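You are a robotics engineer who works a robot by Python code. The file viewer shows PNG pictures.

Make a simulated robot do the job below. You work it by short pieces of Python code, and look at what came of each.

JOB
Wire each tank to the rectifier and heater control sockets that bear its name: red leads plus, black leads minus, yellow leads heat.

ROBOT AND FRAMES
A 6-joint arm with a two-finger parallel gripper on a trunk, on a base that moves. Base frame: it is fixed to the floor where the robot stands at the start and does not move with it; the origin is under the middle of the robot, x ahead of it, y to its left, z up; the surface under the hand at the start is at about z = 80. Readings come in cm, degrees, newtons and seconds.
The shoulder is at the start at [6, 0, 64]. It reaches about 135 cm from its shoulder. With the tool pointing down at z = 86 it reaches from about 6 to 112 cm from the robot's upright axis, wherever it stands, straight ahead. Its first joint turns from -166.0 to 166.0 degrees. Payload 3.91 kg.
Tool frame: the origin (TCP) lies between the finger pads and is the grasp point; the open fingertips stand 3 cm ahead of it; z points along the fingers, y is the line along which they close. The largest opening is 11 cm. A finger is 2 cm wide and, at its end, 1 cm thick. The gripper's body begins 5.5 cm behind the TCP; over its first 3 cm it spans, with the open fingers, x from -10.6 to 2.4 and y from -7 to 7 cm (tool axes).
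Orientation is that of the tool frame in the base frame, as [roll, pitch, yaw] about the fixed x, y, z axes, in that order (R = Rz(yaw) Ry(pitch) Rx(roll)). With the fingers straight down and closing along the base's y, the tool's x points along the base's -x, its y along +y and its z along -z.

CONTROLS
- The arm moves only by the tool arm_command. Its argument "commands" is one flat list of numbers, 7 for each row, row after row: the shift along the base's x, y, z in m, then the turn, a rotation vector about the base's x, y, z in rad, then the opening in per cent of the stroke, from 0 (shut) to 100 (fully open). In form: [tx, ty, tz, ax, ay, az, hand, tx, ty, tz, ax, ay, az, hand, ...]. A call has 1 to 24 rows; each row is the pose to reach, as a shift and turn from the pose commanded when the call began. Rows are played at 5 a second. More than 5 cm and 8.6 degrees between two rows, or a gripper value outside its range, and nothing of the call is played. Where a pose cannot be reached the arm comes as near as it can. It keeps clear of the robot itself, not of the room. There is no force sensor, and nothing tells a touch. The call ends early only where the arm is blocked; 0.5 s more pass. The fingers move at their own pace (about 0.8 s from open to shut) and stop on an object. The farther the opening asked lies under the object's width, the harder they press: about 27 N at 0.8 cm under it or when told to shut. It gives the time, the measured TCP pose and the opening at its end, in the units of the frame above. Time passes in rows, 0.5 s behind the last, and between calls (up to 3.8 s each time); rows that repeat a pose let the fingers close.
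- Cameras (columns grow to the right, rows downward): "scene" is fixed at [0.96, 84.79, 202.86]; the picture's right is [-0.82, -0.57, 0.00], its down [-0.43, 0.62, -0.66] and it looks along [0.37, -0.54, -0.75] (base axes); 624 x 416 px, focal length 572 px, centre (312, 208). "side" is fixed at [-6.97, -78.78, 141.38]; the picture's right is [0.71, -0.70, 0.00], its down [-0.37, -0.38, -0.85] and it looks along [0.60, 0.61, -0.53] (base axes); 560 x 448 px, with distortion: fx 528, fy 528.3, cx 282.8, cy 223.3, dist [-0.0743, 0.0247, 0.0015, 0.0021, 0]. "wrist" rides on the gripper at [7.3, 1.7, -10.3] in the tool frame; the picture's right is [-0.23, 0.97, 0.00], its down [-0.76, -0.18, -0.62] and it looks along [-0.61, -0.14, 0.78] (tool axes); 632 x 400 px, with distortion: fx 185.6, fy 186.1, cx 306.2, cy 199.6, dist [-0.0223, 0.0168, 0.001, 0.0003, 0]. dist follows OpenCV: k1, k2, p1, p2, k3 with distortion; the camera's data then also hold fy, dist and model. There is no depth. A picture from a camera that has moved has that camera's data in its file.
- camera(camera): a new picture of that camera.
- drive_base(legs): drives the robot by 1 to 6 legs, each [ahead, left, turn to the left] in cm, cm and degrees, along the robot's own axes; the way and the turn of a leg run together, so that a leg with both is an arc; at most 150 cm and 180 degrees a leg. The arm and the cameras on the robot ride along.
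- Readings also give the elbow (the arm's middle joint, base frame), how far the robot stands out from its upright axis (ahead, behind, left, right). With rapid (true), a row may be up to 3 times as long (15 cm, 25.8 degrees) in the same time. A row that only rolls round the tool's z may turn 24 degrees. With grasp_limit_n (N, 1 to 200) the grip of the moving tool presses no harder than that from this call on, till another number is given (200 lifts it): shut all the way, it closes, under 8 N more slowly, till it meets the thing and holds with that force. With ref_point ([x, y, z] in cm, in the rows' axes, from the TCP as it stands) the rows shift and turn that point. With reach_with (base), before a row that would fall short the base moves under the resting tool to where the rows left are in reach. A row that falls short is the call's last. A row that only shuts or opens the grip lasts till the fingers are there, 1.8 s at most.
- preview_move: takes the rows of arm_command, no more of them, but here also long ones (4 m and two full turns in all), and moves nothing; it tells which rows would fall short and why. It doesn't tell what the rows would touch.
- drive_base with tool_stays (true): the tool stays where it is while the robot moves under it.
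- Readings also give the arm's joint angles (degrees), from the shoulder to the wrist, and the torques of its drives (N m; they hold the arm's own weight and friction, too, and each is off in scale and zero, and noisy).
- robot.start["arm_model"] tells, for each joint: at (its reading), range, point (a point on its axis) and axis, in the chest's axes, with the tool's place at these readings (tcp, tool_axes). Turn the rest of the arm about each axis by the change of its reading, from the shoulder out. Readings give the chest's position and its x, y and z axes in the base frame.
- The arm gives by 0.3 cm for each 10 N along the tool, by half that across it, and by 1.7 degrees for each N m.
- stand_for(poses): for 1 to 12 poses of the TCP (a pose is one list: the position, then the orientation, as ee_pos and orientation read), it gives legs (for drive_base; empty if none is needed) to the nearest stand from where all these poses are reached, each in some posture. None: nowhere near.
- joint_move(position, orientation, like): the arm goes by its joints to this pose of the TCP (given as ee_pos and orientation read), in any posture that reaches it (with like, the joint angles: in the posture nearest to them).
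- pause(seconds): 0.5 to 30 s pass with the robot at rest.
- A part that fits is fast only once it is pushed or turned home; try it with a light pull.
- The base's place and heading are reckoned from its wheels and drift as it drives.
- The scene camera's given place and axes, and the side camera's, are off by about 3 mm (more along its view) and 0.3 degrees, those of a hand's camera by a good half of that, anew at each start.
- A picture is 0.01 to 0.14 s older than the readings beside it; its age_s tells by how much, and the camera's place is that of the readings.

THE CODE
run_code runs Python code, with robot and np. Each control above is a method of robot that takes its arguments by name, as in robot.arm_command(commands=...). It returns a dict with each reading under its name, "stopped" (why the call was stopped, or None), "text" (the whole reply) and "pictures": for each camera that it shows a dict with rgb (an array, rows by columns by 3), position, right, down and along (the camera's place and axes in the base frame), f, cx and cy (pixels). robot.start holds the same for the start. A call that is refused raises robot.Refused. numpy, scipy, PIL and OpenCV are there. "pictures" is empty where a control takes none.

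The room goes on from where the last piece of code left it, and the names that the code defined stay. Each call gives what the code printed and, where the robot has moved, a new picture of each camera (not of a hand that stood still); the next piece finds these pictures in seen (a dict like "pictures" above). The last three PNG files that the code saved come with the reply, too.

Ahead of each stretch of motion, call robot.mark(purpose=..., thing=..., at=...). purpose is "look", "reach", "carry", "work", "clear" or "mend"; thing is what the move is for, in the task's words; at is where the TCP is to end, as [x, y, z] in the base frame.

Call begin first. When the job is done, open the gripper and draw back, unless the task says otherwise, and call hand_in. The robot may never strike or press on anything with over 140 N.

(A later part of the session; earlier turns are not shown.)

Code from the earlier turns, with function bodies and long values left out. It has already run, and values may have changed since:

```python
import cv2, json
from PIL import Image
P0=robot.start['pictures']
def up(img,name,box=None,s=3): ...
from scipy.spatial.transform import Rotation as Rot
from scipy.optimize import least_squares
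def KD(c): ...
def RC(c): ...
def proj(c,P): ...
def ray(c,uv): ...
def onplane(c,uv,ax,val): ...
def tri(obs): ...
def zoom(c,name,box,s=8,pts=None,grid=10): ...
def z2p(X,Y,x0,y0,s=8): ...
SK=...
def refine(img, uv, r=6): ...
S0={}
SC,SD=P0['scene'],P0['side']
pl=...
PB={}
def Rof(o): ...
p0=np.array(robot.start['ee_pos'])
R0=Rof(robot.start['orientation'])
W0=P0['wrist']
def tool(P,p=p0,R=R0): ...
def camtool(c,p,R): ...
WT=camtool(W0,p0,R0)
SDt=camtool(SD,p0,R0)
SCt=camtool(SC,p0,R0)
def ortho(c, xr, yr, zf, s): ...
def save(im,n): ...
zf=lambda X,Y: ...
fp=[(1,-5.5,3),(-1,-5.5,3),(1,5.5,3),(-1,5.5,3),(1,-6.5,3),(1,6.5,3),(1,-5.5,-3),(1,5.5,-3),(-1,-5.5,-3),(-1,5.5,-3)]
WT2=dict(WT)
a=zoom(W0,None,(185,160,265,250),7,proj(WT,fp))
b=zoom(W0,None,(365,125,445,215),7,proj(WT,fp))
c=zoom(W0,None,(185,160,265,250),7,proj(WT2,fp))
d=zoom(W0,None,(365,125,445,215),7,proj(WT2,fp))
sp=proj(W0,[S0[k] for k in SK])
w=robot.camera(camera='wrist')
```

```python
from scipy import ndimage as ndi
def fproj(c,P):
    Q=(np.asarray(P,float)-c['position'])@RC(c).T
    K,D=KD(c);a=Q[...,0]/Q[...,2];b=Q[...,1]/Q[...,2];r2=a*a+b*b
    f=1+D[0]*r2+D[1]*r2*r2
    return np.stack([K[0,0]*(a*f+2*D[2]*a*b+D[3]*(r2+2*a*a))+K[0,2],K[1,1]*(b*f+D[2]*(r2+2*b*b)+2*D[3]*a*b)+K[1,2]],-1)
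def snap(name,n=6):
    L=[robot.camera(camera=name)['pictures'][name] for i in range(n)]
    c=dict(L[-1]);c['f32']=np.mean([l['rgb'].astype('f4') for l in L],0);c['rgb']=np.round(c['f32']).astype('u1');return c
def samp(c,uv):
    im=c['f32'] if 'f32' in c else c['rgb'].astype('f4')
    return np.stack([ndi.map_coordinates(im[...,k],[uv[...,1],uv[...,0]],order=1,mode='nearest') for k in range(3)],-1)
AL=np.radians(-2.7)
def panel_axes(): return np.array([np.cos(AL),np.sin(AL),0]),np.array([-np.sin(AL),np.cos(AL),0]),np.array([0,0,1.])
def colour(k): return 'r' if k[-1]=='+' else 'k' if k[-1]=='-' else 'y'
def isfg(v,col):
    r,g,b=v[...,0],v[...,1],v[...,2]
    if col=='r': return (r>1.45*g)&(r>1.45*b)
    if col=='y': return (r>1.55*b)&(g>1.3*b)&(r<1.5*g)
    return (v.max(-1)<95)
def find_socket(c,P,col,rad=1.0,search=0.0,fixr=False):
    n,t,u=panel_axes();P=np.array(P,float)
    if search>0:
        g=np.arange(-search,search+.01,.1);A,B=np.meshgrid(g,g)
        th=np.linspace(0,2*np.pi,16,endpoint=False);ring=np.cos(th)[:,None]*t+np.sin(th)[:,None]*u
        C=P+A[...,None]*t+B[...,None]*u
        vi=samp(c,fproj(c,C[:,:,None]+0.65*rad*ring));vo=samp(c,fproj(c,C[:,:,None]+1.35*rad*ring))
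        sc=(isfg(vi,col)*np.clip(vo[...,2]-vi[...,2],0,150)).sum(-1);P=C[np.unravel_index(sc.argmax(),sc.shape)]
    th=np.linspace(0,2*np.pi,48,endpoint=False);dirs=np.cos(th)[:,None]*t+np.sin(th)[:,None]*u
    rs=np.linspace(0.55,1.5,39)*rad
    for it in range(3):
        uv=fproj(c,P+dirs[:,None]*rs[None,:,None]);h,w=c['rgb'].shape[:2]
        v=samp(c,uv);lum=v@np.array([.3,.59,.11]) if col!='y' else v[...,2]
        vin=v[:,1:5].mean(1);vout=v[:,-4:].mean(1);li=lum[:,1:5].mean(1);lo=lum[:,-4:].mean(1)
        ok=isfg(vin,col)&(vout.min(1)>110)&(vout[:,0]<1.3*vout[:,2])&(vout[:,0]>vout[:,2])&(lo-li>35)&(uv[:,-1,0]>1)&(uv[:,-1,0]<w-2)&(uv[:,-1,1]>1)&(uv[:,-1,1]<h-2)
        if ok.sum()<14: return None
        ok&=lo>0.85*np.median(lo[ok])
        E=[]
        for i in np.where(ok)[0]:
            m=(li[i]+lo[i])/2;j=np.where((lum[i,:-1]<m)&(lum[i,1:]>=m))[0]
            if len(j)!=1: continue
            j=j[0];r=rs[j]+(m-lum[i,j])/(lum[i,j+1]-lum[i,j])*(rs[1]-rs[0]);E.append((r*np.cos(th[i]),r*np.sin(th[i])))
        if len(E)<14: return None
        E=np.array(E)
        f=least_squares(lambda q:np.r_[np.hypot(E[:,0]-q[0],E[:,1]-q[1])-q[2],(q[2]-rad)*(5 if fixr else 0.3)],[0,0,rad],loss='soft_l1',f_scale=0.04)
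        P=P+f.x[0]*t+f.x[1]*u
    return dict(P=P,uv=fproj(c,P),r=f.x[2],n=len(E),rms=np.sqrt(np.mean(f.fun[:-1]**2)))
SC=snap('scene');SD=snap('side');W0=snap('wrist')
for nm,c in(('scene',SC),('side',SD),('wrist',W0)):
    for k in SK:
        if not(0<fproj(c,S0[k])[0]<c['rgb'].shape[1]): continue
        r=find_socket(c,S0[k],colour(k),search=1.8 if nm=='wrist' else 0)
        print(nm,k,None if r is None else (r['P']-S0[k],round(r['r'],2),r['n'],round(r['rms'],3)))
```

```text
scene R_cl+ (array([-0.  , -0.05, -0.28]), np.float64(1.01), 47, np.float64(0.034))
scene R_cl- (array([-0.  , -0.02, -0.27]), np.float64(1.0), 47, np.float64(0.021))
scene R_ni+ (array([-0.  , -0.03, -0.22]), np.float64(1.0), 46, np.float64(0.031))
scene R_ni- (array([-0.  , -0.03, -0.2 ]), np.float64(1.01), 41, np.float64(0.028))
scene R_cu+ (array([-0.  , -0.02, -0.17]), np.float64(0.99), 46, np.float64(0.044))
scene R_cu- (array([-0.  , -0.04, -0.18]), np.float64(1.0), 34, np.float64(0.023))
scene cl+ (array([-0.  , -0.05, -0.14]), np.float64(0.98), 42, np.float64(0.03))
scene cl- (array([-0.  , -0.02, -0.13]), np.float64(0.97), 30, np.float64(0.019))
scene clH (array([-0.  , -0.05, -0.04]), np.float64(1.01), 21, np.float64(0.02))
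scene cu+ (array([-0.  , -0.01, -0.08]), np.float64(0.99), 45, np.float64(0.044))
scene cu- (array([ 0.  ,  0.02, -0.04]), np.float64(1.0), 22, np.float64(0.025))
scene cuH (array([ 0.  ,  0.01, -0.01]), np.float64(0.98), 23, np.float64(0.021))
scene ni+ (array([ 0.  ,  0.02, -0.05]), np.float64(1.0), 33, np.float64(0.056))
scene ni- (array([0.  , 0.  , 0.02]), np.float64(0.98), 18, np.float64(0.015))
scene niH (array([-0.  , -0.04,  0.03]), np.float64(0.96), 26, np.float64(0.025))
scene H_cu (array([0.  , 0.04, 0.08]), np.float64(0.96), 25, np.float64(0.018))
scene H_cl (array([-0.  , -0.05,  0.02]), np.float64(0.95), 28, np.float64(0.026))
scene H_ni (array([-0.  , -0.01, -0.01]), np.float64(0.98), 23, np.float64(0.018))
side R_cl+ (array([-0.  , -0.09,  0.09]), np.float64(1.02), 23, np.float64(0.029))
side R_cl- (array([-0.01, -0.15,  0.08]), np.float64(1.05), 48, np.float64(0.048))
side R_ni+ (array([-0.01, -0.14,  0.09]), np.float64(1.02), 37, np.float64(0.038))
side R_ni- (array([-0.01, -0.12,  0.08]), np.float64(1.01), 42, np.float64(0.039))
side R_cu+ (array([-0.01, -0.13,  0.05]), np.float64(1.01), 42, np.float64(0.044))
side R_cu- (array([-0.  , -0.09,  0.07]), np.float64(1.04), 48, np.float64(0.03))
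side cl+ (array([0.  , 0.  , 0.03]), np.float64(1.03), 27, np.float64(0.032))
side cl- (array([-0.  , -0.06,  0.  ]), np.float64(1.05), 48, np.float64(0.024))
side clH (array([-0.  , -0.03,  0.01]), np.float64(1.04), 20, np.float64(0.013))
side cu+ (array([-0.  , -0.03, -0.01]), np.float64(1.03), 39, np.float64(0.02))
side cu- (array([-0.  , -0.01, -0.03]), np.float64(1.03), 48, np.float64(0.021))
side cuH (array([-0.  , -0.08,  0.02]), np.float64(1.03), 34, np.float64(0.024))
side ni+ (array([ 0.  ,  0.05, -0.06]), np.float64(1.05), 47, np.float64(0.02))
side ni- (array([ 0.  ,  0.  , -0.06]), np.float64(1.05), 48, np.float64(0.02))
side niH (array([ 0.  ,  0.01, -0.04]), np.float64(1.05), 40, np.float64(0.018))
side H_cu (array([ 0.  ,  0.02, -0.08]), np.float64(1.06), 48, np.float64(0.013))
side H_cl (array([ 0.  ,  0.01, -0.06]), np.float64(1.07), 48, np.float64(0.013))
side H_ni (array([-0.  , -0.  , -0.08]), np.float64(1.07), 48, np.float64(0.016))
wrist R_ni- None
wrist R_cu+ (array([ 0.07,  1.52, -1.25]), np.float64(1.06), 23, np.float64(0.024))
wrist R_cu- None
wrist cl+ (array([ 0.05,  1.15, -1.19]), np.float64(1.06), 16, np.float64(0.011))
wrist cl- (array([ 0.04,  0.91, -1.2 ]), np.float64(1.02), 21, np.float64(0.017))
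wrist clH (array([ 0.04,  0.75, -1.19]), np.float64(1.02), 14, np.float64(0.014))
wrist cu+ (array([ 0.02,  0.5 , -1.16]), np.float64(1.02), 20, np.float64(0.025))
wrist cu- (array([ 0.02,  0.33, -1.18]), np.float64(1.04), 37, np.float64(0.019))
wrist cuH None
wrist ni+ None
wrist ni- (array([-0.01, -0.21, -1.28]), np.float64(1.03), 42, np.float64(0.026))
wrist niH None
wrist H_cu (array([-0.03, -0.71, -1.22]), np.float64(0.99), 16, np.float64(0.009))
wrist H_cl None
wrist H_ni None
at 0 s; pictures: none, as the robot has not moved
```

```python
import inspect
def find_socket(c,P,col,rad=1.02,search=0.0,fixr=False,nmin=14):
    n,t,u=panel_axes();P=np.array(P,float)
    if search>0:
        g=np.arange(-search,search+.01,.1);A,B=np.meshgrid(g,g)
        th=np.linspace(0,2*np.pi,16,endpoint=False);ring=np.cos(th)[:,None]*t+np.sin(th)[:,None]*u
        C=P+A[...,None]*t+B[...,None]*u
        vi=samp(c,fproj(c,C[:,:,None]+0.65*rad*ring));vo=samp(c,fproj(c,C[:,:,None]+1.35*rad*ring))
        sc=(isfg(vi,col)*np.clip(vo[...,2]-vi[...,2],0,150)).sum(-1);P=C[np.unravel_index(sc.argmax(),sc.shape)]
    th=np.linspace(0,2*np.pi,48,endpoint=False);dirs=np.cos(th)[:,None]*t+np.sin(th)[:,None]*u
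    rs=np.linspace(0.55,1.5,39)*rad
    for it in range(3):
        uv=fproj(c,P+dirs[:,None]*rs[None,:,None]);h,w=c['rgb'].shape[:2]
        v=samp(c,uv);lum=v@np.array([.3,.59,.11]) if col!='y' else v[...,2]
        vin=v[:,1:5].mean(1);vout=v[:,-4:].mean(1);li=lum[:,1:5].mean(1);lo=lum[:,-4:].mean(1)
        ok=isfg(vin,col)&(vout.min(1)>85)&(vout[:,0]<1.45*vout[:,2])&(vout[:,0]>1.04*vout[:,2])&(lo-li>30)&(uv[:,-1,0]>1)&(uv[:,-1,0]<w-2)&(uv[:,-1,1]>1)&(uv[:,-1,1]<h-2)
        if ok.sum()<nmin: return None
        ok&=lo>0.85*np.median(lo[ok])
        E=[]
        for i in np.where(ok)[0]:
            m=(li[i]+lo[i])/2;j=np.where((lum[i,:-1]<m)&(lum[i,1:]>=m))[0]
            if len(j)!=1: continue
            j=j[0];r=rs[j]+(m-lum[i,j])/(lum[i,j+1]-lum[i,j])*(rs[1]-rs[0]);E.append((r*np.cos(th[i]),r*np.sin(th[i])))
        if len(E)<nmin: return None
        E=np.array(E)
        f=least_squares(lambda q:np.r_[np.hypot(E[:,0]-q[0],E[:,1]-q[1])-q[2],(q[2]-rad)*(5 if fixr else 0.3)],[0,0,rad],loss='soft_l1',f_scale=0.04)
        P=P+f.x[0]*t+f.x[1]*u
    return dict(P=P,uv=fproj(c,P),r=f.x[2],n=len(E),rms=np.sqrt(np.mean(f.fun[:-1]**2)))
# views: dict(cam name, raw camera, tool pose); observations (view, kind, key, uv, sigma)
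VIEWS=[dict(cam='scene',c=SC,p=p0,R=R0),dict(cam='side',c=SD,p=p0,R=R0),dict(cam='wrist',c=W0,p=p0,R=R0)]
OBS=[]
for i,V in enumerate(VIEWS):
    c=V['c']
    for k in SK:
        if not(0<fproj(c,S0[k])[0]<c['rgb'].shape[1]-8): continue
        if i==2 and k in('cuH','ni+'): continue
        r=find_socket(c,S0[k],colour(k),search=1.8 if i==2 else 0)
        if r: OBS.append((i,'S',k,r['uv'],0.25))
for k,(a,b) in pl.items():
    OBS+= [(0,'P',k,a,0.5),(1,'P',k,b,0.5)]
# wrist plug centres (start picture)
def plug_centroid(c,uv,col,r=9):
    u,v=int(uv[0]),int(uv[1]);p=c['f32'][v-r:v+r+1,u-r-4:u+r+5]
    m=isfg(p,col);dt=ndi.distance_transform_edt(cv2.resize(m.astype('u1')*255,None,fx=4,fy=4,interpolation=cv2.INTER_CUBIC)>127)
    mm=dt>0.72*dt.max();yy,xx=np.nonzero(mm);return np.array([u-r-4+(xx.mean()+.5)/4-.5,v-r+(yy.mean()+.5)/4-.5])
PCOL={'1':'r','2':'k','3':'k','4':'r','5':'r','6':'y','7':'y','8':'y','9':'k'}
wp={}
for k in('1R','2R','3R','4R','5R','6R','7R','8R','1L'):
    wp[k]=plug_centroid(W0,fproj(W0,PB[k])-[2,2],PCOL[k[0]]);OBS.append((2,'P',k,wp[k],0.7))
# finger corners: (x sign, y sign, outer?)
for key,q in [((1,1,1),(360,795)),((1,1,0),(388,802)),((-1,1,0),(461,783)),((1,-1,0),(873,950)),((1,-1,1),(908,962)),((-1,-1,1),(985,937))]: OBS.append((1,'F',key+(11.0,),z2p(*q,260,0,9),0.6))
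for key,q in [((-1,1,1),(422,885)),((1,1,1),(485,908)),((-1,-1,0),(660,660)),((1,-1,0),(715,677))]: OBS.append((0,'F',key+(11.0,),z2p(*q,320,0,10),0.8))
for key,q in [((1,-1,0),(238.9,172.7)),((-1,-1,0),(248.4,191.3)),((1,1,0),(380.6,141.6)),((-1,1,0),(380.5,164.5))]: OBS.append((2,'F',key+(11.0,),np.array(q),0.6))
MOUNT_R=RC(WT);MOUNT_P=np.array(WT['position'])
PK=list(pl)
def adj(c,d):
    o=dict(c);R=RC(c)@Rot.from_rotvec(d[3:]).as_matrix().T
    o['position']=np.array(c['position'])+d[:3];o['right'],o['down'],o['along']=R;return o
def wristcam(c,p,R,d):
    o=dict(c);M=MOUNT_R@Rot.from_rotvec(d[3:]).as_matrix().T@R.T
    o['position']=p+R@(MOUNT_P+d[:3]);o['right'],o['down'],o['along']=M;return o
def unpack(x):
    U=dict(scene=x[0:6],side=x[6:12],wrist=x[12:18],x0=x[18],al=x[19],zs=x[20],zt=x[21],gap=x[22],tipz=x[23],fw=x[24],ft=x[25])
    t=np.array([-np.sin(U['al']),np.cos(U['al']),0])
    U['S']={k:np.array([U['x0'],0,U['zs']])+t*x[26+i] for i,k in enumerate(SK)}
    U['P']={k:np.array([x[44+2*i],x[45+2*i],U['zt']+(0.64 if PCOL[k[0]]=='y' else 0.57)]) for i,k in enumerate(PK)}
    U['dv']=x[80:].reshape(-1,6);return U
def viewcam(U,i):
    V=VIEWS[i];d=U['dv'][i];p=V['p']+d[:3];R=Rot.from_rotvec(d[3:]).as_matrix()@V['R']
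    return (wristcam(V['c'],p,R,U['wrist']) if V['cam']=='wrist' else adj(V['c'],U[V['cam']])),p,R
def resid(x,split=False):
    U=unpack(x);out=[];raw={}
    for i in range(len(VIEWS)):
        ob=[(j,o) for j,o in enumerate(OBS) if o[0]==i]
        if not ob: continue
        c,p,R=viewcam(U,i);Ps=[]
        for j,o in ob:
            if o[1]=='F':
                sx,sy,ou,w=o[2];Ps.append(p+R@np.array([sx*U['fw'],sy*(w/2+U['gap']+ou*U['ft']),U['tipz']]))
            elif o[1]=='T': Ps.append(p+R@np.array(o[2]))
            else: Ps.append(U[o[1]][o[2]])
        e=fproj(c,np.array(Ps))-np.array([o[3] for j,o in ob])
        out.append((e/np.array([o[4] for j,o in ob])[:,None]).ravel())
        for (j,o),ee in zip(ob,e): raw[j]=ee
    if split: return raw
    s=np.array([.3]*3+[np.radians(.3)]*3)
    out+=[U['scene']/s,U['side']/s,U['wrist']/(s*.65),[(U['gap']-.1)/.12,(U['tipz']-3)/.05,(U['fw']-1)/.05,(U['ft']-.9)/.1],(U['dv']/np.array([.04]*3+[np.radians(.08)]*3)).ravel()]
    return np.concatenate(out+[f(U) for f in EXTRA])
EXTRA=[]
XB=np.r_[np.zeros(18),75.6,AL,84.2,79.6,.1,3,1,.9,[S0[k][1] for k in SK],np.array([PB[k][:2] for k in PK]).ravel()]
def BA(verbose=True):
    global XB,U,AL,S,COV
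    XB=np.r_[XB,np.zeros(80+6*len(VIEWS)-len(XB))]
    f=least_squares(resid,XB,loss='soft_l1',f_scale=2.0,x_scale='jac');XB=f.x;U=unpack(XB);AL=U['al'];S=U['S']
    COV=np.linalg.pinv(f.jac.T@f.jac);sg=np.sqrt(np.diag(COV))
    if verbose:
        for k in('scene','side','wrist'): print(k,U[k][:3],np.degrees(U[k][3:]))
        print('x0 %.2f al %.2f zs %.2f zt %.2f gap %.2f tipz %.2f fw %.2f ft %.2f'%(U['x0'],np.degrees(AL),U['zs'],U['zt'],U['gap'],U['tipz'],U['fw'],U['ft']),'sig',sg[[18,20,21,32]],'cost',round(f.cost,1),'n',len(OBS))
        raw=resid(XB,True)
        for j,e in raw.items():
            if np.linalg.norm(e)>3*OBS[j][4]: print('  big',OBS[j][:3],e)
BA()
print({k:round(v[1],2) for k,v in S.items()})
for k in PK: print(k,U['P'][k])
```

```text
scene [-0.12 -0.02 -0.15] [-0.21  0.13 -0.36]
side [-0.16 -0.06 -0.03] [-0.12  0.01  0.15]
wrist [ 0.09 -0.03  0.15] [0.01 0.13 0.13]
x0 74.54 al -2.94 zs 84.50 zt 79.93 gap 0.13 tipz 2.99 fw 0.96 ft 0.81 sig [0.12 0.12 0.12 0.12] cost 19.1 n 105
{'R_cl+': np.float64(50.99), 'R_cl-': np.float64(47.42), 'R_ni+': np.float64(42.41), 'R_ni-': np.float64(38.81), 'R_cu+': np.float64(33.82), 'R_cu-': np.float64(30.22), 'cl+': np.float64(21.35), 'cl-': np.float64(17.13), 'clH': np.float64(12.9), 'cu+': np.float64(5.3), 'cu-': np.float64(1.11), 'cuH': np.float64(-3.08), 'ni+': np.float64(-10.65), 'ni-': np.float64(-14.89), 'niH': np.float64(-19.12), 'H_cu': np.float64(-28.78), 'H_cl': np.float64(-35.37), 'H_ni': np.float64(-41.95)}
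1L [71.82 28.86 80.5 ]
2L [70.45 44.94 80.5 ]
3L [61.29 29.17 80.5 ]
4L [59.91 46.32 80.5 ]
5L [55.23 28.76 80.5 ]
6L [51.93 36.52 80.57]
7L [48.55 46.75 80.57]
8L [45.04 33.8  80.57]
9L [40.04 28.42 80.5 ]
1R [ 70.12 -44.35  80.5 ]
2R [ 66.63 -28.27  80.5 ]
3R [ 60.11 -44.24  80.5 ]
4R [ 56.15 -26.97  80.5 ]
5R [ 51.48 -44.46  80.5 ]
6R [ 47.96 -37.01  80.57]
7R [ 44.17 -26.66  80.57]
8R [ 41.32 -39.78  80.57]
9R [ 36.21 -44.89  80.5 ]
at 0 s; pictures: none, as the robot has not moved
```

```python
from scipy.interpolate import BSpline
RD=np.diag([-1.,1,-1])
def Rq(h,th,roll=0): return Rot.from_euler('z',h,degrees=True).as_matrix()@Rot.from_euler('x',roll,degrees=True).as_matrix()@Rot.from_euler('y',-th,degrees=True).as_matrix()@RD
GT=np.array([0.61,0,2.65])   # where the plug's axis crosses the fingertips, tool frame
def pose(q):
    R=Rq(q[3],q[4]);return np.array(q[:3])-R@GT,R
def fwd(h): return np.array([np.cos(np.radians(h)),np.sin(np.radians(h)),0])
def left(h): return fwd(h+90)
UP=np.array([0,0,1.])
def Q(G,h,th,o): return np.r_[G,h,th,o]
ST=dict(p=p0.copy(),R=Rq(0,0),q=None,last=robot.start)
ST['q']=Q(p0+ST['R']@GT,0,0,100)
def path(qs,vmax=1.0,a0=0.25,a1=0.2,deg=2,lim=(4.5,8.0)):
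    qs=np.array(qs,float);k=min(deg,len(qs)-1)
    kn=np.r_[[0]*k,np.linspace(0,1,len(qs)-k+1),[1]*k];D=BSpline(kn,qs,k)(np.linspace(0,1,600))
    PR=[pose(q) for q in D];P=np.array([a for a,b in PR]);Rs=Rot.from_matrix([b for a,b in PR])
    ds=np.maximum(np.linalg.norm(np.diff(P,axis=0),axis=1)/lim[0],np.degrees((Rs[1:]*Rs[:-1].inv()).magnitude())/lim[1])+1e-9
    s=np.r_[0,np.cumsum(ds)];n=1
    while True:
        i=np.arange(n);v=np.minimum(vmax,np.minimum(a0*(i+1),a1*(n-i)))
        if v.sum()>=s[-1]: break
        n+=1
    si=np.cumsum(v)*s[-1]/v.sum()
    return [np.array([np.interp(x,s,D[:,j]) for j in range(6)]) for x in si]
def rows(L):
    out=[]
    for q in L:
        p,R=pose(q);out+=list((p-ST['p'])/100)+list(Rot.from_matrix(R@ST['R'].T).as_rotvec())+[float(np.clip(q[5],0,100))]
    return [float(v) for v in out]
def meas(r=None):
    r=r or ST['last'];return np.array(r['ee_pos']),Rof(r['orientation'])
LOG=[]
def go(L,**kw):
    assert len(L)<=24,len(L)
    r=robot.arm_command(commands=rows(L),**kw)
    ST['q']=np.array(L[-1]);ST['p'],ST['R']=pose(L[-1]);ST['last']=r
    p,R=meas(r);e=p+R@GT-ST['q'][:3];h=ST['q'][3]
    print('t',r['t'],'n',len(L),'stop',r['stopped'],'G',p+R@GT,'err(f,l,u)',np.array([e@fwd(h),e@left(h),e[2]]),'rot',np.degrees(Rot.from_matrix(R@ST['R'].T).as_rotvec()),'w',r['gripper_width'],'tq',r['joint torques'])
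    LOG.append((ST['q'].copy(),{k:v for k,v in r.items() if k!='pictures'}));return r
def mark(purpose,thing,q): robot.mark(purpose=purpose,thing=thing,at=[float(round(v,1)) for v in pose(q)[0]])
# arm model
AM=robot.start['arm_model'];JI=[0,1,3,4,5,6]
def FK(j):
    T=np.eye(4);pts=[];axs=[]
    for i in JI:
        a=np.array(AM['axis'][i]);a=a/np.linalg.norm(a);p=np.array(AM['point'][i])
        pts.append(T[:3,:3]@p+T[:3,3]);axs.append(T[:3,:3]@a)
        R=Rot.from_rotvec(a*np.radians(j[i]-AM['at'][i])).as_matrix();M=np.eye(4);M[:3,:3]=R;M[:3,3]=p-R@p;T=T@M
    C=np.array(robot.start['chest axes']).T;c=np.array(robot.start['chest position'])
    return c+C@(T[:3,:3]@AM['tcp']+T[:3,3]),C@T[:3,:3]@np.array(AM['tool_axes']).T,[c+C@p for p in pts],[C@a for a in axs]
def IK(p,R,j0):
    def f(x):
        j=np.insert(x,2,0);a,b,_,_=FK(j);return np.r_[a-p,20*Rot.from_matrix(b@R.T).as_rotvec()]
    return np.insert(least_squares(f,np.delete(np.array(j0,float),2)).x,2,0)
def joints(L,j=None):
    j=j if j is not None else ST['last']['joint angles'];o=[]
    for q in L: j=IK(*pose(q),j);o.append(j)
    return np.array(o)
H0=np.degrees(AL);ZT=U['zt']
G2L=U['P']['2L']-0.45*fwd(H0+90)
qpre=Q(G2L+4*UP-2.0*fwd(H0)-1.0*fwd(H0+90),H0+90,45,20)
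L=path([ST['q'],Q([56,10,110],45,22,60),Q(qpre[:3]+[-4,-6,8],H0+90,45,20),qpre],a0=.35,a1=.3)
print(len(L));print(np.hstack([np.array(L),joints(L)])[::2])
print(robot.preview_move(commands=rows(L))['text'])
for k in('R_cl+','R_cu-','cl-','cu-','ni+','H_ni'):
    print(k,joints([Q(S[k]-2*fwd(H0),H0,45,0)],[0,20,0,90,0,-30,0]))
```

```text
20
[[ 54.85 -24.6  114.76   1.89   0.92  98.32  26.63  -2.52   0.    82.02   0.44  99.68 -28.45]
 [ 55.16 -17.22 113.63  11.14   5.47  90.08  20.26  -6.85   0.    87.61   2.85  94.56 -31.06]
 [ 55.65  -8.5  112.06  22.21  10.95  80.16  12.21 -10.61   0.    93.02   6.16  88.53 -34.1 ]
 [ 56.33   0.23 110.14  33.5   16.59  69.99   3.97 -12.76   0.    97.44  10.09  82.14 -37.71]
 [ 57.28   8.9  107.74  44.98  22.42  59.55  -3.77 -13.1    0.   101.03  15.05  75.32 -42.89]
 [ 58.62  17.33 104.62  56.57  28.44  48.88 -10.29 -11.42   0.   103.88  21.7   68.49 -50.91]
 [ 60.58  25.09 100.42  67.97  34.56  38.15 -14.95  -7.5    0.   106.01  30.67  62.66 -62.81]
 [ 62.97  32.16  95.48  77.74  39.91  28.86 -18.49  -1.7    0.   106.75  40.06  58.94 -75.67]
 [ 65.63  38.62  90.03  84.62  43.67  22.31 -21.62   5.15   0.   105.98  47.59  56.42 -86.05]
 [ 67.89  42.84  85.47  86.98  44.96  20.07 -23.75  10.44   0.   104.81  51.35  53.87 -90.93]]
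every row is in reach
R_cl+ [[-44.21  17.67   0.    96.02 -48.78  43.57  76.89]]
R_cu- [[-30.75   5.37   0.   112.23 -47.95  31.89  68.49]]
cl- [[-19.23  -0.32   0.   118.75 -40.72  24.15  54.21]]
cu- [[ -2.22  -3.96   0.   122.56 -12.65  16.9   15.77]]
ni+ [[ 11.05  -3.66   0.   122.26  19.22  17.61 -24.14]]
H_ni [[ 40.25   7.92   0.   109.12  48.86  34.67 -71.6 ]]
at 0 s; pictures: scene, wrist, side
```

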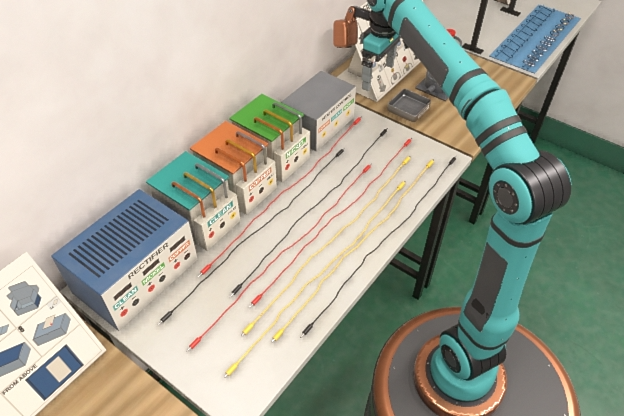

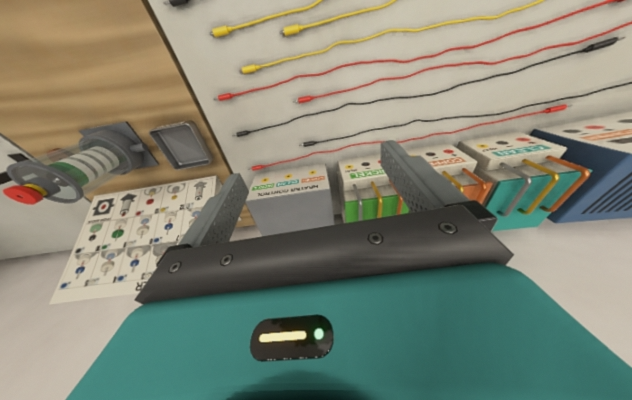

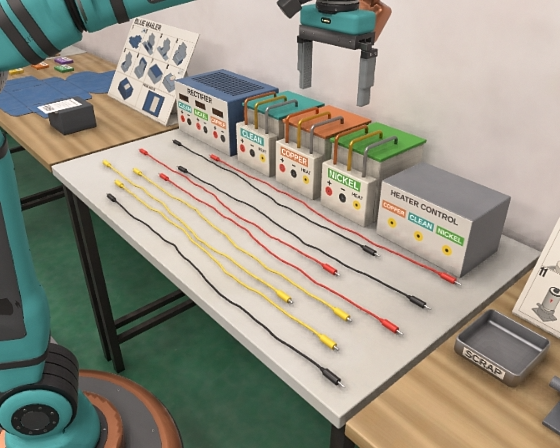

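```python
mark('reach','black lead (left plug)',qpre)
r=go(L)
def addview(cams=('wrist',),n=5):
    p,R=meas();out={}
    for nm in cams:
        c=snap(nm,n);out[nm]=c;c['_p']=p;c['_R']=R;c['_name']=nm
    return out
def cal(c):
    return wristcam(c,c['_p'],c['_R'],U['wrist']) if c['_name']=='wrist' else adj(c,U[c['_name']])
V1=addview(('wrist','side','scene'))
p,R=meas();print(camtool(V1['wrist'],p,R)['position'])
w=cal(V1['wrist'])
zoom(w,'a.png',(0,0,632,260),2.4,fproj(w,np.array([S[k] for k in SK[:8]]+[U['P'][k] for k in('2L','4L')])),grid=20)
zoom(V1['scene'],'b.png',(120,170,340,350),6,grid=20)
zoom(V1['side'],'c.png',(110,10,300,190),6,grid=20)
```

```text
t 5.5 n 20 stop None G [68.35 43.6  84.64] err(f,l,u) [-0.    0.02  0.15] rot [-0.01 -0.14 -0.1 ] w 2.2 tq [0.45, -31.01, 0.09, -19.01, 0.51, 0.1, -0.07]
[  7.41   1.69 -10.37]
at 6 s; pictures: scene, wrist, side, a.png, b.png, c.png
```

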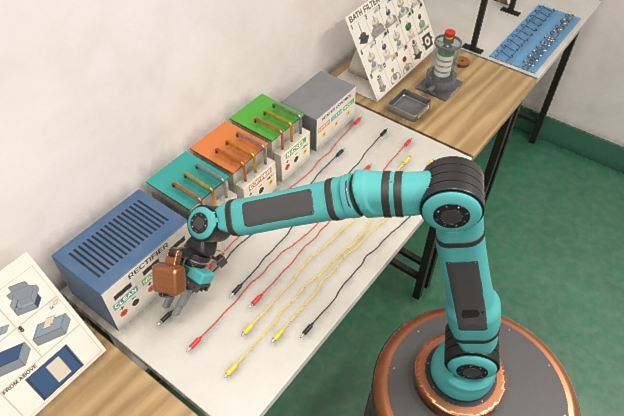

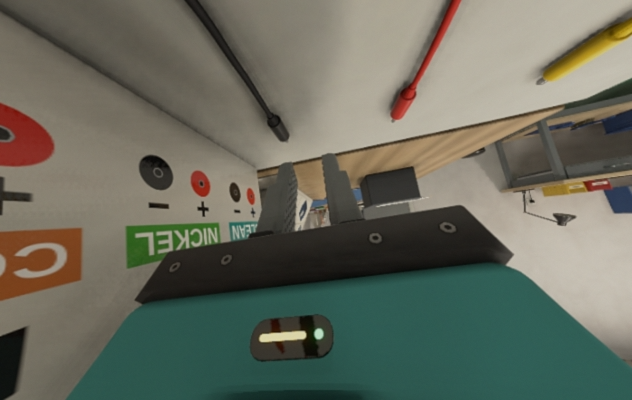

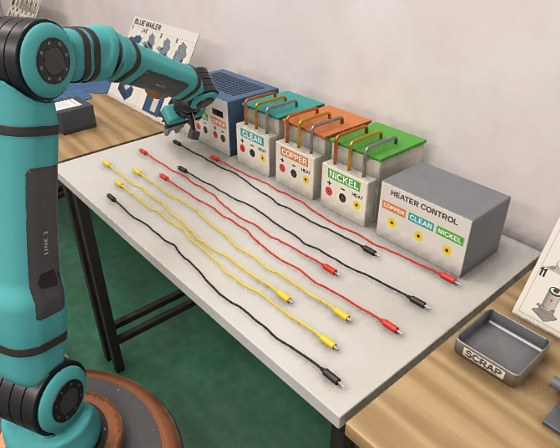

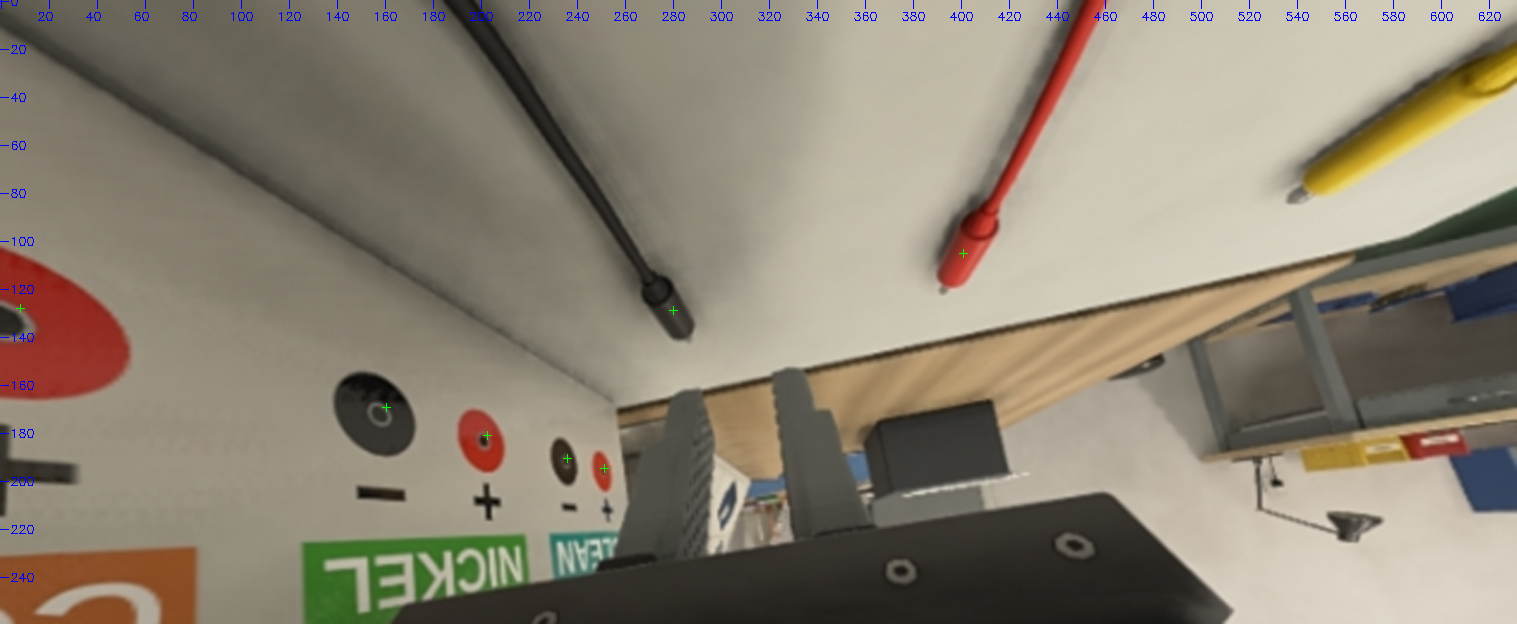

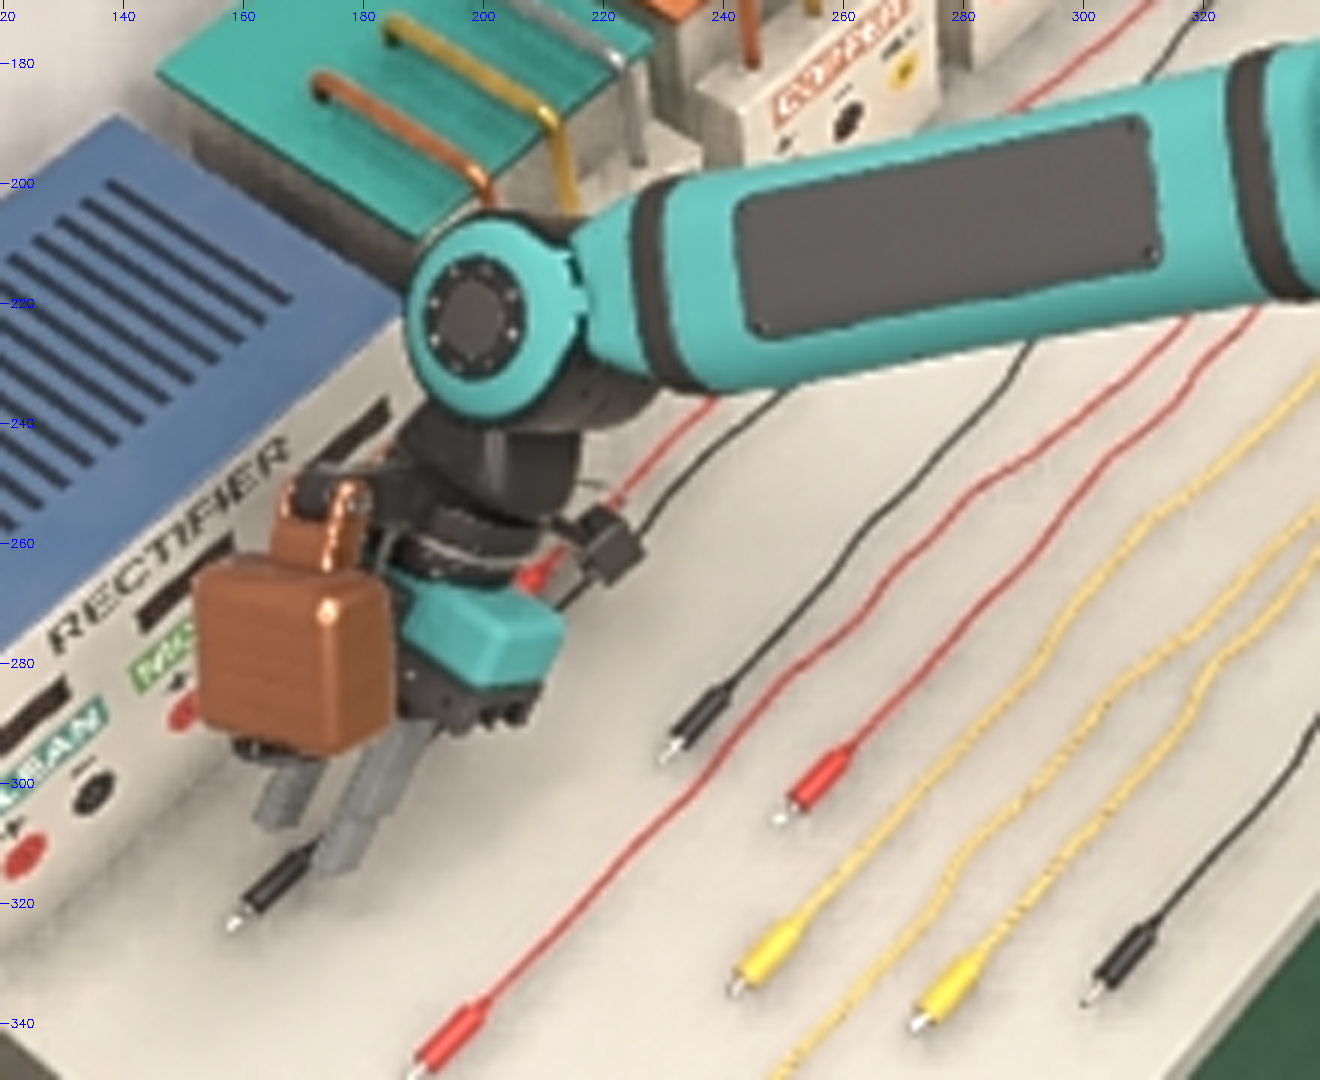

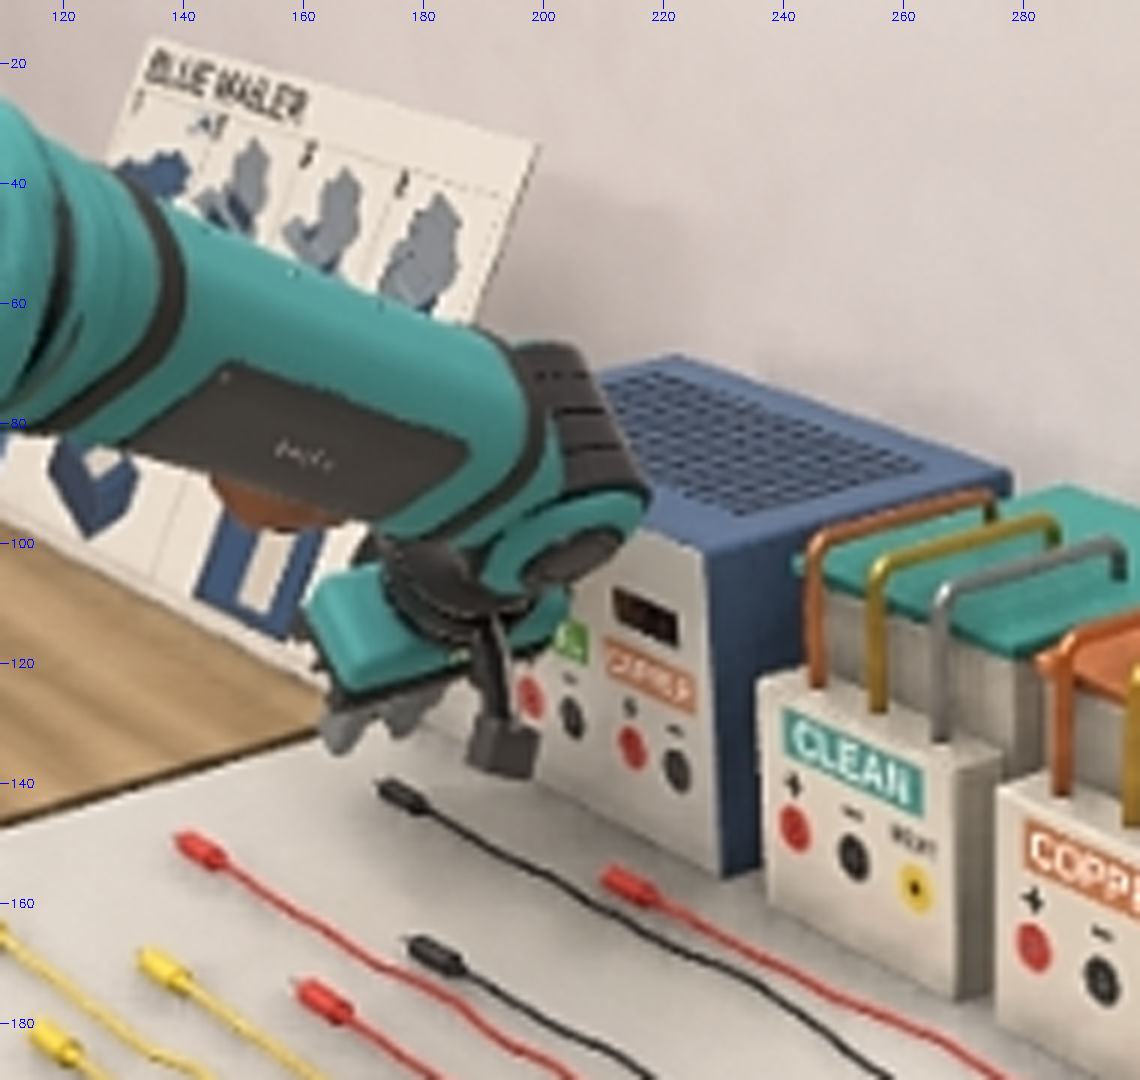

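```python
from scipy.spatial import ConvexHull
DIM={'b':dict(r=0.57,L=2.7,rb=0.33,Lb=0.8,rp=0.2,Lp=1.3),'y':dict(r=0.64,L=2.6,rb=0.45,Lb=1.0,rp=0.27,Lp=0.9)}
def dims(col): return DIM['y' if col=='y' else 'b']
def axis(h,pit): return fwd(h)*np.cos(np.radians(pit))+UP*np.sin(np.radians(pit))
def cyl(c,C,a,s0,s1,r0,r1=None,n=40):
    r1=r0 if r1 is None else r1
    e1=np.cross(a,UP);e1/=np.linalg.norm(e1);e2=np.cross(a,e1);th=np.linspace(0,2*np.pi,n,endpoint=False);ring=np.cos(th)[:,None]*e1+np.sin(th)[:,None]*e2
    uv=fproj(c,np.vstack([C+a*s0+r0*ring,C+a*s1+r1*ring]));return uv[ConvexHull(uv).vertices]
def sdist(poly,pts):
    e=np.roll(poly,-1,0)-poly;n=np.c_[e[:,1],-e[:,0]];n/=np.linalg.norm(n,axis=1)[:,None]+1e-12
    return ((pts[:,None]-poly[None])*n[None]).sum(-1).max(1)
def contour(poly,step=0.7):
    e=np.roll(poly,-1,0)-poly;l=np.linalg.norm(e,axis=1);s=np.r_[0,np.cumsum(l)];t=np.arange(0,s[-1],step);i=np.searchsorted(s,t,'right')-1
    return poly[i]+e[i]*((t-s[i])/l[i])[:,None],np.c_[e[i,1],-e[i,0]]/l[i][:,None]
def plugness(v,col):
    r,g,b=v[...,0],v[...,1],v[...,2]
    if col=='r': return r-(g+b)/2
    if col=='y': return (r+g)/2-b
    return -(r+g+b)/3
def plug_edges(c,C,a,col,rng=3.0,D=None,occl=(),thr=None):
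    D=D or dims(col);poly=cyl(c,C,a,-D['L']/2,D['L']/2,D['r']);pts,nr=contour(poly)
    ok=np.ones(len(pts),bool)
    for o in [cyl(c,C,a,-D['L']/2-3,-D['L']/2,D['rb']),cyl(c,C,a,D['L']/2,D['L']/2+D['Lp'],D['rp'])]: ok&=sdist(o,pts+nr)>0.7
    for o in occl: ok&=sdist(o,pts)>0.3
    ts=np.arange(-rng-1,rng+1.01,0.25);uv=pts[:,None]+nr[:,None]*ts[None,:,None];h,w=c['rgb'].shape[:2]
    ok&=(uv[...,0].min(1)>0)&(uv[...,0].max(1)<w-1)&(uv[...,1].min(1)>0)&(uv[...,1].max(1)<h-1)
    v=plugness(samp(c,uv),col);g=-ndi.gaussian_filter1d(v,2.0,axis=1,order=1)*4
    j=4+np.argmax(g[:,4:-4],1);i=np.arange(len(j));gm=g[i,j];den=g[i,j-1]-2*gm+g[i,j+1]
    off=np.clip(0.5*(g[i,j-1]-g[i,j+1])/np.where(den==0,-1,den),-1,1)
    ok&=(gm>(thr or 9))&(j>4)&(j<len(ts)-5)
    return (pts+nr*(ts[j]+off*.25)[:,None])[ok]
def fit_plug(cs,x0,sig,col,rng=(4,2.5,1.5),D=None,occl=None,thr=None,wts=None):
    # x = centre(3), heading, pitch, r, L ; sig = prior sigmas along (fwd,left,up,heading,pitch,r,L)
    D=dict(D or dims(col));x0=np.r_[x0[:5],D['r'],D['L']];sig=np.array(sig,float);B=np.array([fwd(x0[3]),left(x0[3]),UP])
    def X(z): d=z*sig;return np.r_[x0[:3]+d[:3]@B,x0[3:]+d[3:]]
    z=np.zeros(7)
    for rg in rng:
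        x=X(z);D['r'],D['L']=x[5:]
        E=[plug_edges(c,x[:3],axis(*x[3:5]),col,rg if c['f']<300 else min(rg,2.0),D,(occl[i] if occl else ()),thr) for i,c in enumerate(cs)]
        def f(z):
            x=X(z);return np.concatenate([sdist(cyl(c,x[:3],axis(*x[3:5]),-x[6]/2,x[6]/2,x[5]),e)/0.6*(wts[i] if wts else 1) for i,(c,e) in enumerate(zip(cs,E)) if len(e)]+[z])
        s=least_squares(f,z,loss='cauchy',f_scale=1.0,diff_step=None);z=s.x
    return X(z),E,np.sqrt(np.mean(s.fun[:-7]**2))*0.6
def draw_plug(c,x,col,E=None,half=25,s=8,extra=None,cen=None):
    D=dims(col);a=axis(*x[3:5]);C=x[:3];r,Lb=(x[5],x[6]) if len(x)>5 else (D['r'],D['L'])
    u,v=fproj(c,C) if cen is None else cen;h,w=c['rgb'].shape[:2];x0=int(np.clip(u-half,0,w-2*half));y0=int(np.clip(v-half,0,h-2*half))
    im=zoom(c,None,(x0,y0,x0+2*half,y0+2*half),s,extra)
    T=lambda P:np.round((P-[x0,y0]+.5)*s).astype(np.int32)
    cv2.polylines(im,[T(cyl(c,C,a,-Lb/2,Lb/2,r)),T(cyl(c,C,a,Lb/2,Lb/2+D['Lp'],D['rp'])),T(cyl(c,C,a,-Lb/2-D['Lb'],-Lb/2,D['rb']))],True,(0,255,0),1)
    if E is not None:
        for e in T(E): cv2.circle(im,tuple(int(t) for t in e),1,(0,255,255),-1)
    return im
def toolpose_from_cam(c):
    R=RC(c).T@MOUNT_R0;return np.array(c['position'])-R@np.array([7.3,1.7,-10.3]),R
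MOUNT_R0=(RC(WT)+RC(camtool(V1['wrist'],p,R)))/2;MOUNT_R0=Rot.from_matrix(MOUNT_R0).as_matrix()
print('mount rot diff',np.degrees(Rot.from_matrix(RC(WT).T@RC(camtool(V1['wrist'],p,R))).as_rotvec()))
ims=[]
for k in('2L','4L','6L'):
    x,E,rms=fit_plug([w],np.r_[U['P'][k],H0+90,0],[.5,.5,.01,4,.1,.05,.15],PCOL[k[0]]);print(k,x,x[:3]-U['P'][k],rms,len(E[0]))
    ims.append(draw_plug(w,x,PCOL[k[0]],E[0],half=50 if k=='6L' else 25,s=5 if k=='6L' else 10))
save(np.hstack(ims),'a.png')
for k in SK[:5]:
    r_=find_socket(w,S[k],colour(k),search=0.6);print(k,r_ and (r_['P']-S[k],r_['r'],r_['n'],r_['rms']))
```

```text
mount rot diff [ 0.1   0.03 -0.06]
2L [70.55 44.88 80.5  87.02  0.    0.57  2.78] [ 0.1  -0.07  0.  ] 0.08892815435934602 87
4L [59.83 46.36 80.5  87.61 -0.01  0.57  2.55] [-0.08  0.04 -0.  ] 0.2012412526159126 98
numpy/_core/fromnumeric.py:3860: RuntimeWarning: Mean of empty slice.
  return _methods._mean(a, axis=axis, dtype=dtype,
numpy/_core/_methods.py:144: RuntimeWarning: invalid value encountered in scalar divide
  ret = ret.dtype.type(ret / rcount)
6L [51.93 36.52 80.57 87.06  0.    0.64  2.6 ] [0. 0. 0.] nan 0
R_cl+ (array([-0.01, -0.26,  0.2 ]), np.float64(1.0202669739624435), 46, np.float64(0.013030839178370368))
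R_cl- (array([-0.01, -0.27,  0.21]), np.float64(1.0278631644450535), 48, np.float64(0.009315911068818905))
R_ni+ (array([-0.01, -0.24,  0.23]), np.float64(1.0373406998122219), 47, np.float64(0.00620144650940849))
R_ni- (array([-0.01, -0.22,  0.24]), np.float64(1.045403172427421), 48, np.float64(0.004274840598744519))
R_cu+ (array([-0.01, -0.22,  0.25]), np.float64(1.05119007006779), 23, np.float64(0.002071280399251991))
at 6 s; pictures: a.png
```

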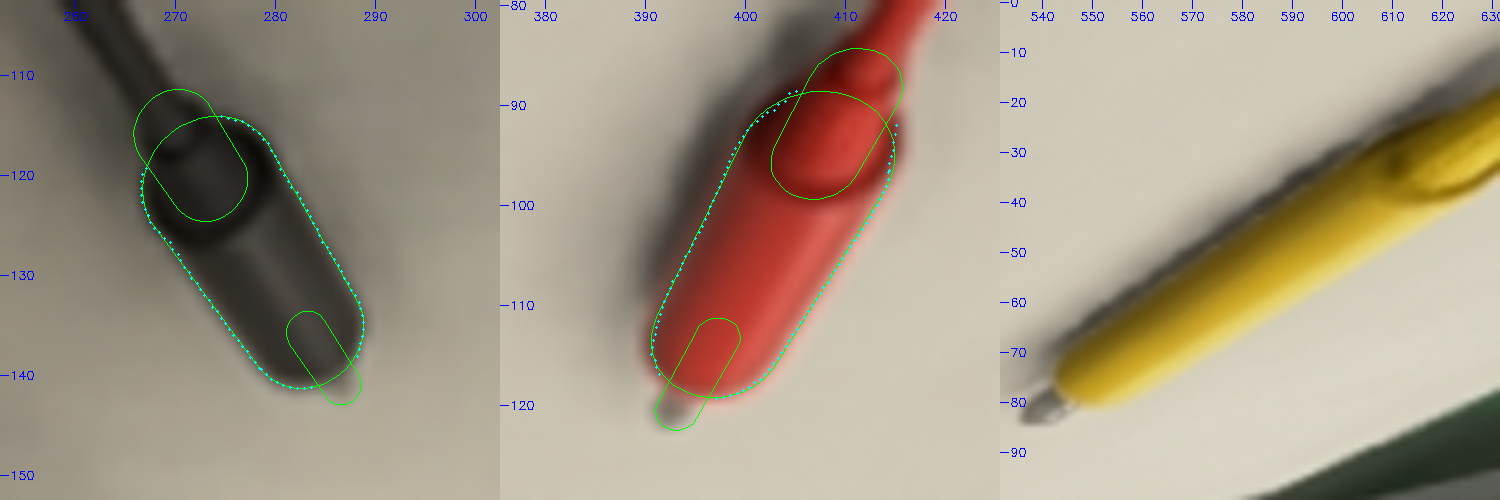

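```python
def add_sockets(c,keys,search=0.6,sig=0.15,skip=()):
    VIEWS.append(dict(cam=c['_name'],c=c,p=c['_p'],R=c['_R']));i=len(VIEWS)-1;cc=cal(c);got=[]
    for k in keys:
        if k in skip: continue
        Qc=(S[k]-cc['position'])@RC(cc).T
        if Qc[2]<2 or abs(Qc[0]/Qc[2])>1.6 or abs(Qc[1]/Qc[2])>1.0: continue
        r_=find_socket(cc,S[k],colour(k),search=search,nmin=22)
        if r_ and r_['rms']<0.04 and abs(r_['r']-1.03)<0.07:
            OBS.append((i,'S',k,r_['uv'],sig*(1+0.5*np.hypot(Qc[0]/Qc[2],Qc[1]/Qc[2]))));got.append((k,r_['P']-S[k]))
    return i,got
i1,got=add_sockets(V1['wrist'],SK[:5])
for k in('2L','4L','7L'):
    x,E,rms=fit_plug([w],np.r_[U['P'][k],H0+90,0],[.5,.5,.01,4,.1,.05,.05],PCOL[k[0]],rng=(6,4,2,1.5));print(k,x,x[:3]-U['P'][k],rms,len(E[0]))
    if k!='7L': OBS.append((i1,'P',k,fproj(w,x[:3]),0.4))
# looser per-view pose prior: the pose readings are noisy
src=inspect.getsource(resid) if False else None
def resid(x,split=False):
    U=unpack(x);out=[];raw={}
    for i in range(len(VIEWS)):
        ob=[(j,o) for j,o in enumerate(OBS) if o[0]==i]
        if not ob: continue
        c,p,R=viewcam(U,i);Ps=[]
        for j,o in ob:
            if o[1]=='F':
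                sx,sy,ou,w=o[2];Ps.append(p+R@np.array([sx*U['fw'],sy*(w/2+U['gap']+ou*U['ft']),U['tipz']]))
            else: Ps.append(U[o[1]][o[2]])
        e=fproj(c,np.array(Ps))-np.array([o[3] for j,o in ob])
        out.append((e/np.array([o[4] for j,o in ob])[:,None]).ravel())
        for (j,o),ee in zip(ob,e): raw[j]=ee
    if split: return raw
    s=np.array([.3]*3+[np.radians(.3)]*3)
    out+=[U['scene']/s,U['side']/s,(U['wrist']-np.r_[np.array([7.3,1.7,-10.3])-MOUNT_P,0,0,0])/(s*.65),[(U['gap']-.1)/.12,(U['tipz']-3)/.05,(U['fw']-1)/.05,(U['ft']-.9)/.1],(U['dv']/np.array([.1]*3+[np.radians(.12)]*3)).ravel()]
    return np.concatenate(out+[f(U) for f in EXTRA])
BA();print(U['dv'][:,:3],np.degrees(U['dv'][:,3:]))
def fcorners(p,R,w): return np.array([p+R@np.array([sx*U['fw'],sy*(w/2+U['gap']+ou*U['ft']),U['tipz']]) for sx in(1,-1) for sy in(1,-1) for ou in(0,1)])
c,pp,RR=viewcam(U,i1);F=fcorners(pp,RR,2.2)
save(np.hstack([zoom(c,None,(272,140,352,200),10,fproj(c,F)),zoom(V1['scene'],None,(150,285,200,335),12,fproj(cal(V1['scene']),F))]),'a.png')
```

```text
2L [70.55 44.88 80.5  87.06  0.01  0.57  2.74] [ 0.1  -0.07  0.  ] 0.09954335070404423 85
4L [59.83 46.36 80.5  87.67 -0.01  0.57  2.57] [-0.08  0.04 -0.  ] 0.20416616730240097 100
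7L [48.46 46.51 80.57 86.15 -0.    0.58  2.64] [-0.09 -0.24  0.  ] 0.14965833841127937 264
scene [-0.11 -0.2  -0.3 ] [-0.2   0.05 -0.38]
side [-0.11  0.03 -0.12] [-0.12 -0.07  0.13]
wrist [ 0.11 -0.03  0.2 ] [0.02 0.02 0.18]
x0 74.57 al -2.97 zs 84.63 zt 80.01 gap 0.12 tipz 2.99 fw 0.96 ft 0.80 sig [0.09 0.1  0.1  0.1 ] cost 21.0 n 112
[[-0.03 -0.03  0.02]
 [ 0.03 -0.02  0.03]
 [ 0.01  0.02  0.06]
 [ 0.01  0.04 -0.06]] [[ 0.    0.   -0.  ]
 [-0.03 -0.   -0.  ]
 [-0.02  0.04  0.02]
 [ 0.03  0.03 -0.02]]
at 6 s; pictures: a.png
```

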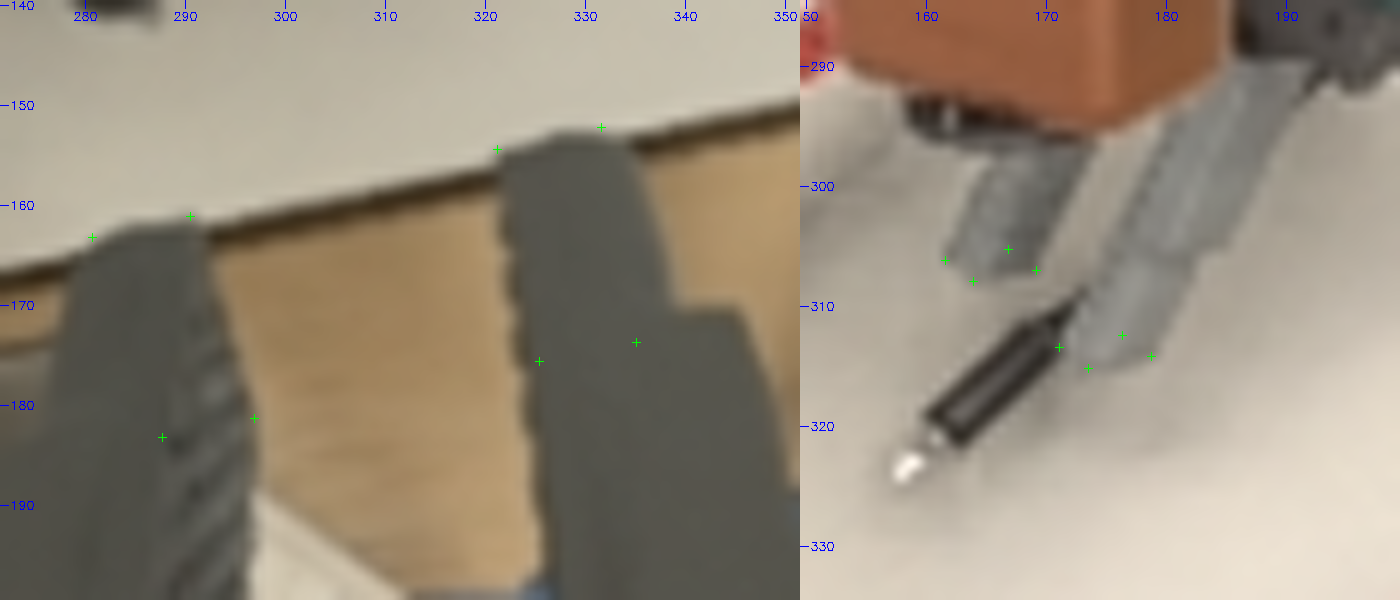

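```python
c0=camtool(adj(SC,U['scene']),p0,R0);c1=camtool(cal(V1['scene']),V1['scene']['_p'],V1['scene']['_R']);s0=camtool(adj(SD,U['side']),p0,R0)
for nm,a,b in [('A',(140,210),(328,605)),('B',(140,465),(332,752)),('C',(260,470),(392,715)),('D',(255,220),(390,580))]:
    print(nm,tri([(c0,z2p(*a,320,0,10)),(c1,z2p(*b,120,170,6))]))
print('outer -y top',tri([(s0,z2p(1185,100,260,0,9)),(c1,z2p(200,572,120,170,6))]))
print('inner -y top',tri([(c0,z2p(365,200,320,0,10)),(c1,z2p(255,552,120,170,6))]))
for y in(-3,-2,-1,0,1):print(y,[onplane(c1,z2p(*q,120,170,6),1,y) for q in[(200,572),(200,722),(235,745)]])
```

```text
A (array([-11.41,   3.96, -10.93]), [array([-0.17,  0.52]), array([-0.05, -0.59])])
B (array([-9.93,  5.8 , -5.61]), [array([ 0.12, -0.32]), array([0.04, 0.38])])
C (array([-6.69,  5.46, -6.55]), [array([ 0.21, -0.58]), array([0.07, 0.66])])
D (array([ -8.24,   3.84, -11.68]), [array([-0.15,  0.46]), array([-0.04, -0.51])])
outer -y top (array([-11.14,  -1.8 ,  -8.86]), [array([-0.36, -0.  ]), array([-0.24, -0.11])])
inner -y top (array([-8.41, -1.84, -9.53]), [array([-0.01,  0.04]), array([-0.  , -0.05])])
-3 [array([-9.39, -3.  , -8.06]), array([-5.52, -3.  , -1.29]), array([-2.76, -3.  ,  0.02])]
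-2 [array([-10.77,  -2.  ,  -8.7 ]), array([-6.96, -2.  , -2.02]), array([-4.23, -2.  , -0.73])]
-1 [array([-12.15,  -1.  ,  -9.34]), array([-8.39, -1.  , -2.76]), array([-5.7 , -1.  , -1.49])]
0 [array([-13.54,   0.  ,  -9.98]), array([-9.83,  0.  , -3.49]), array([-7.18,  0.  , -2.24])]
1 [array([-14.92,   1.  , -10.62]), array([-11.26,   1.  ,  -4.23]), array([-8.65,  1.  , -2.99])]
at 6 s; pictures: none, as the robot has not moved
```

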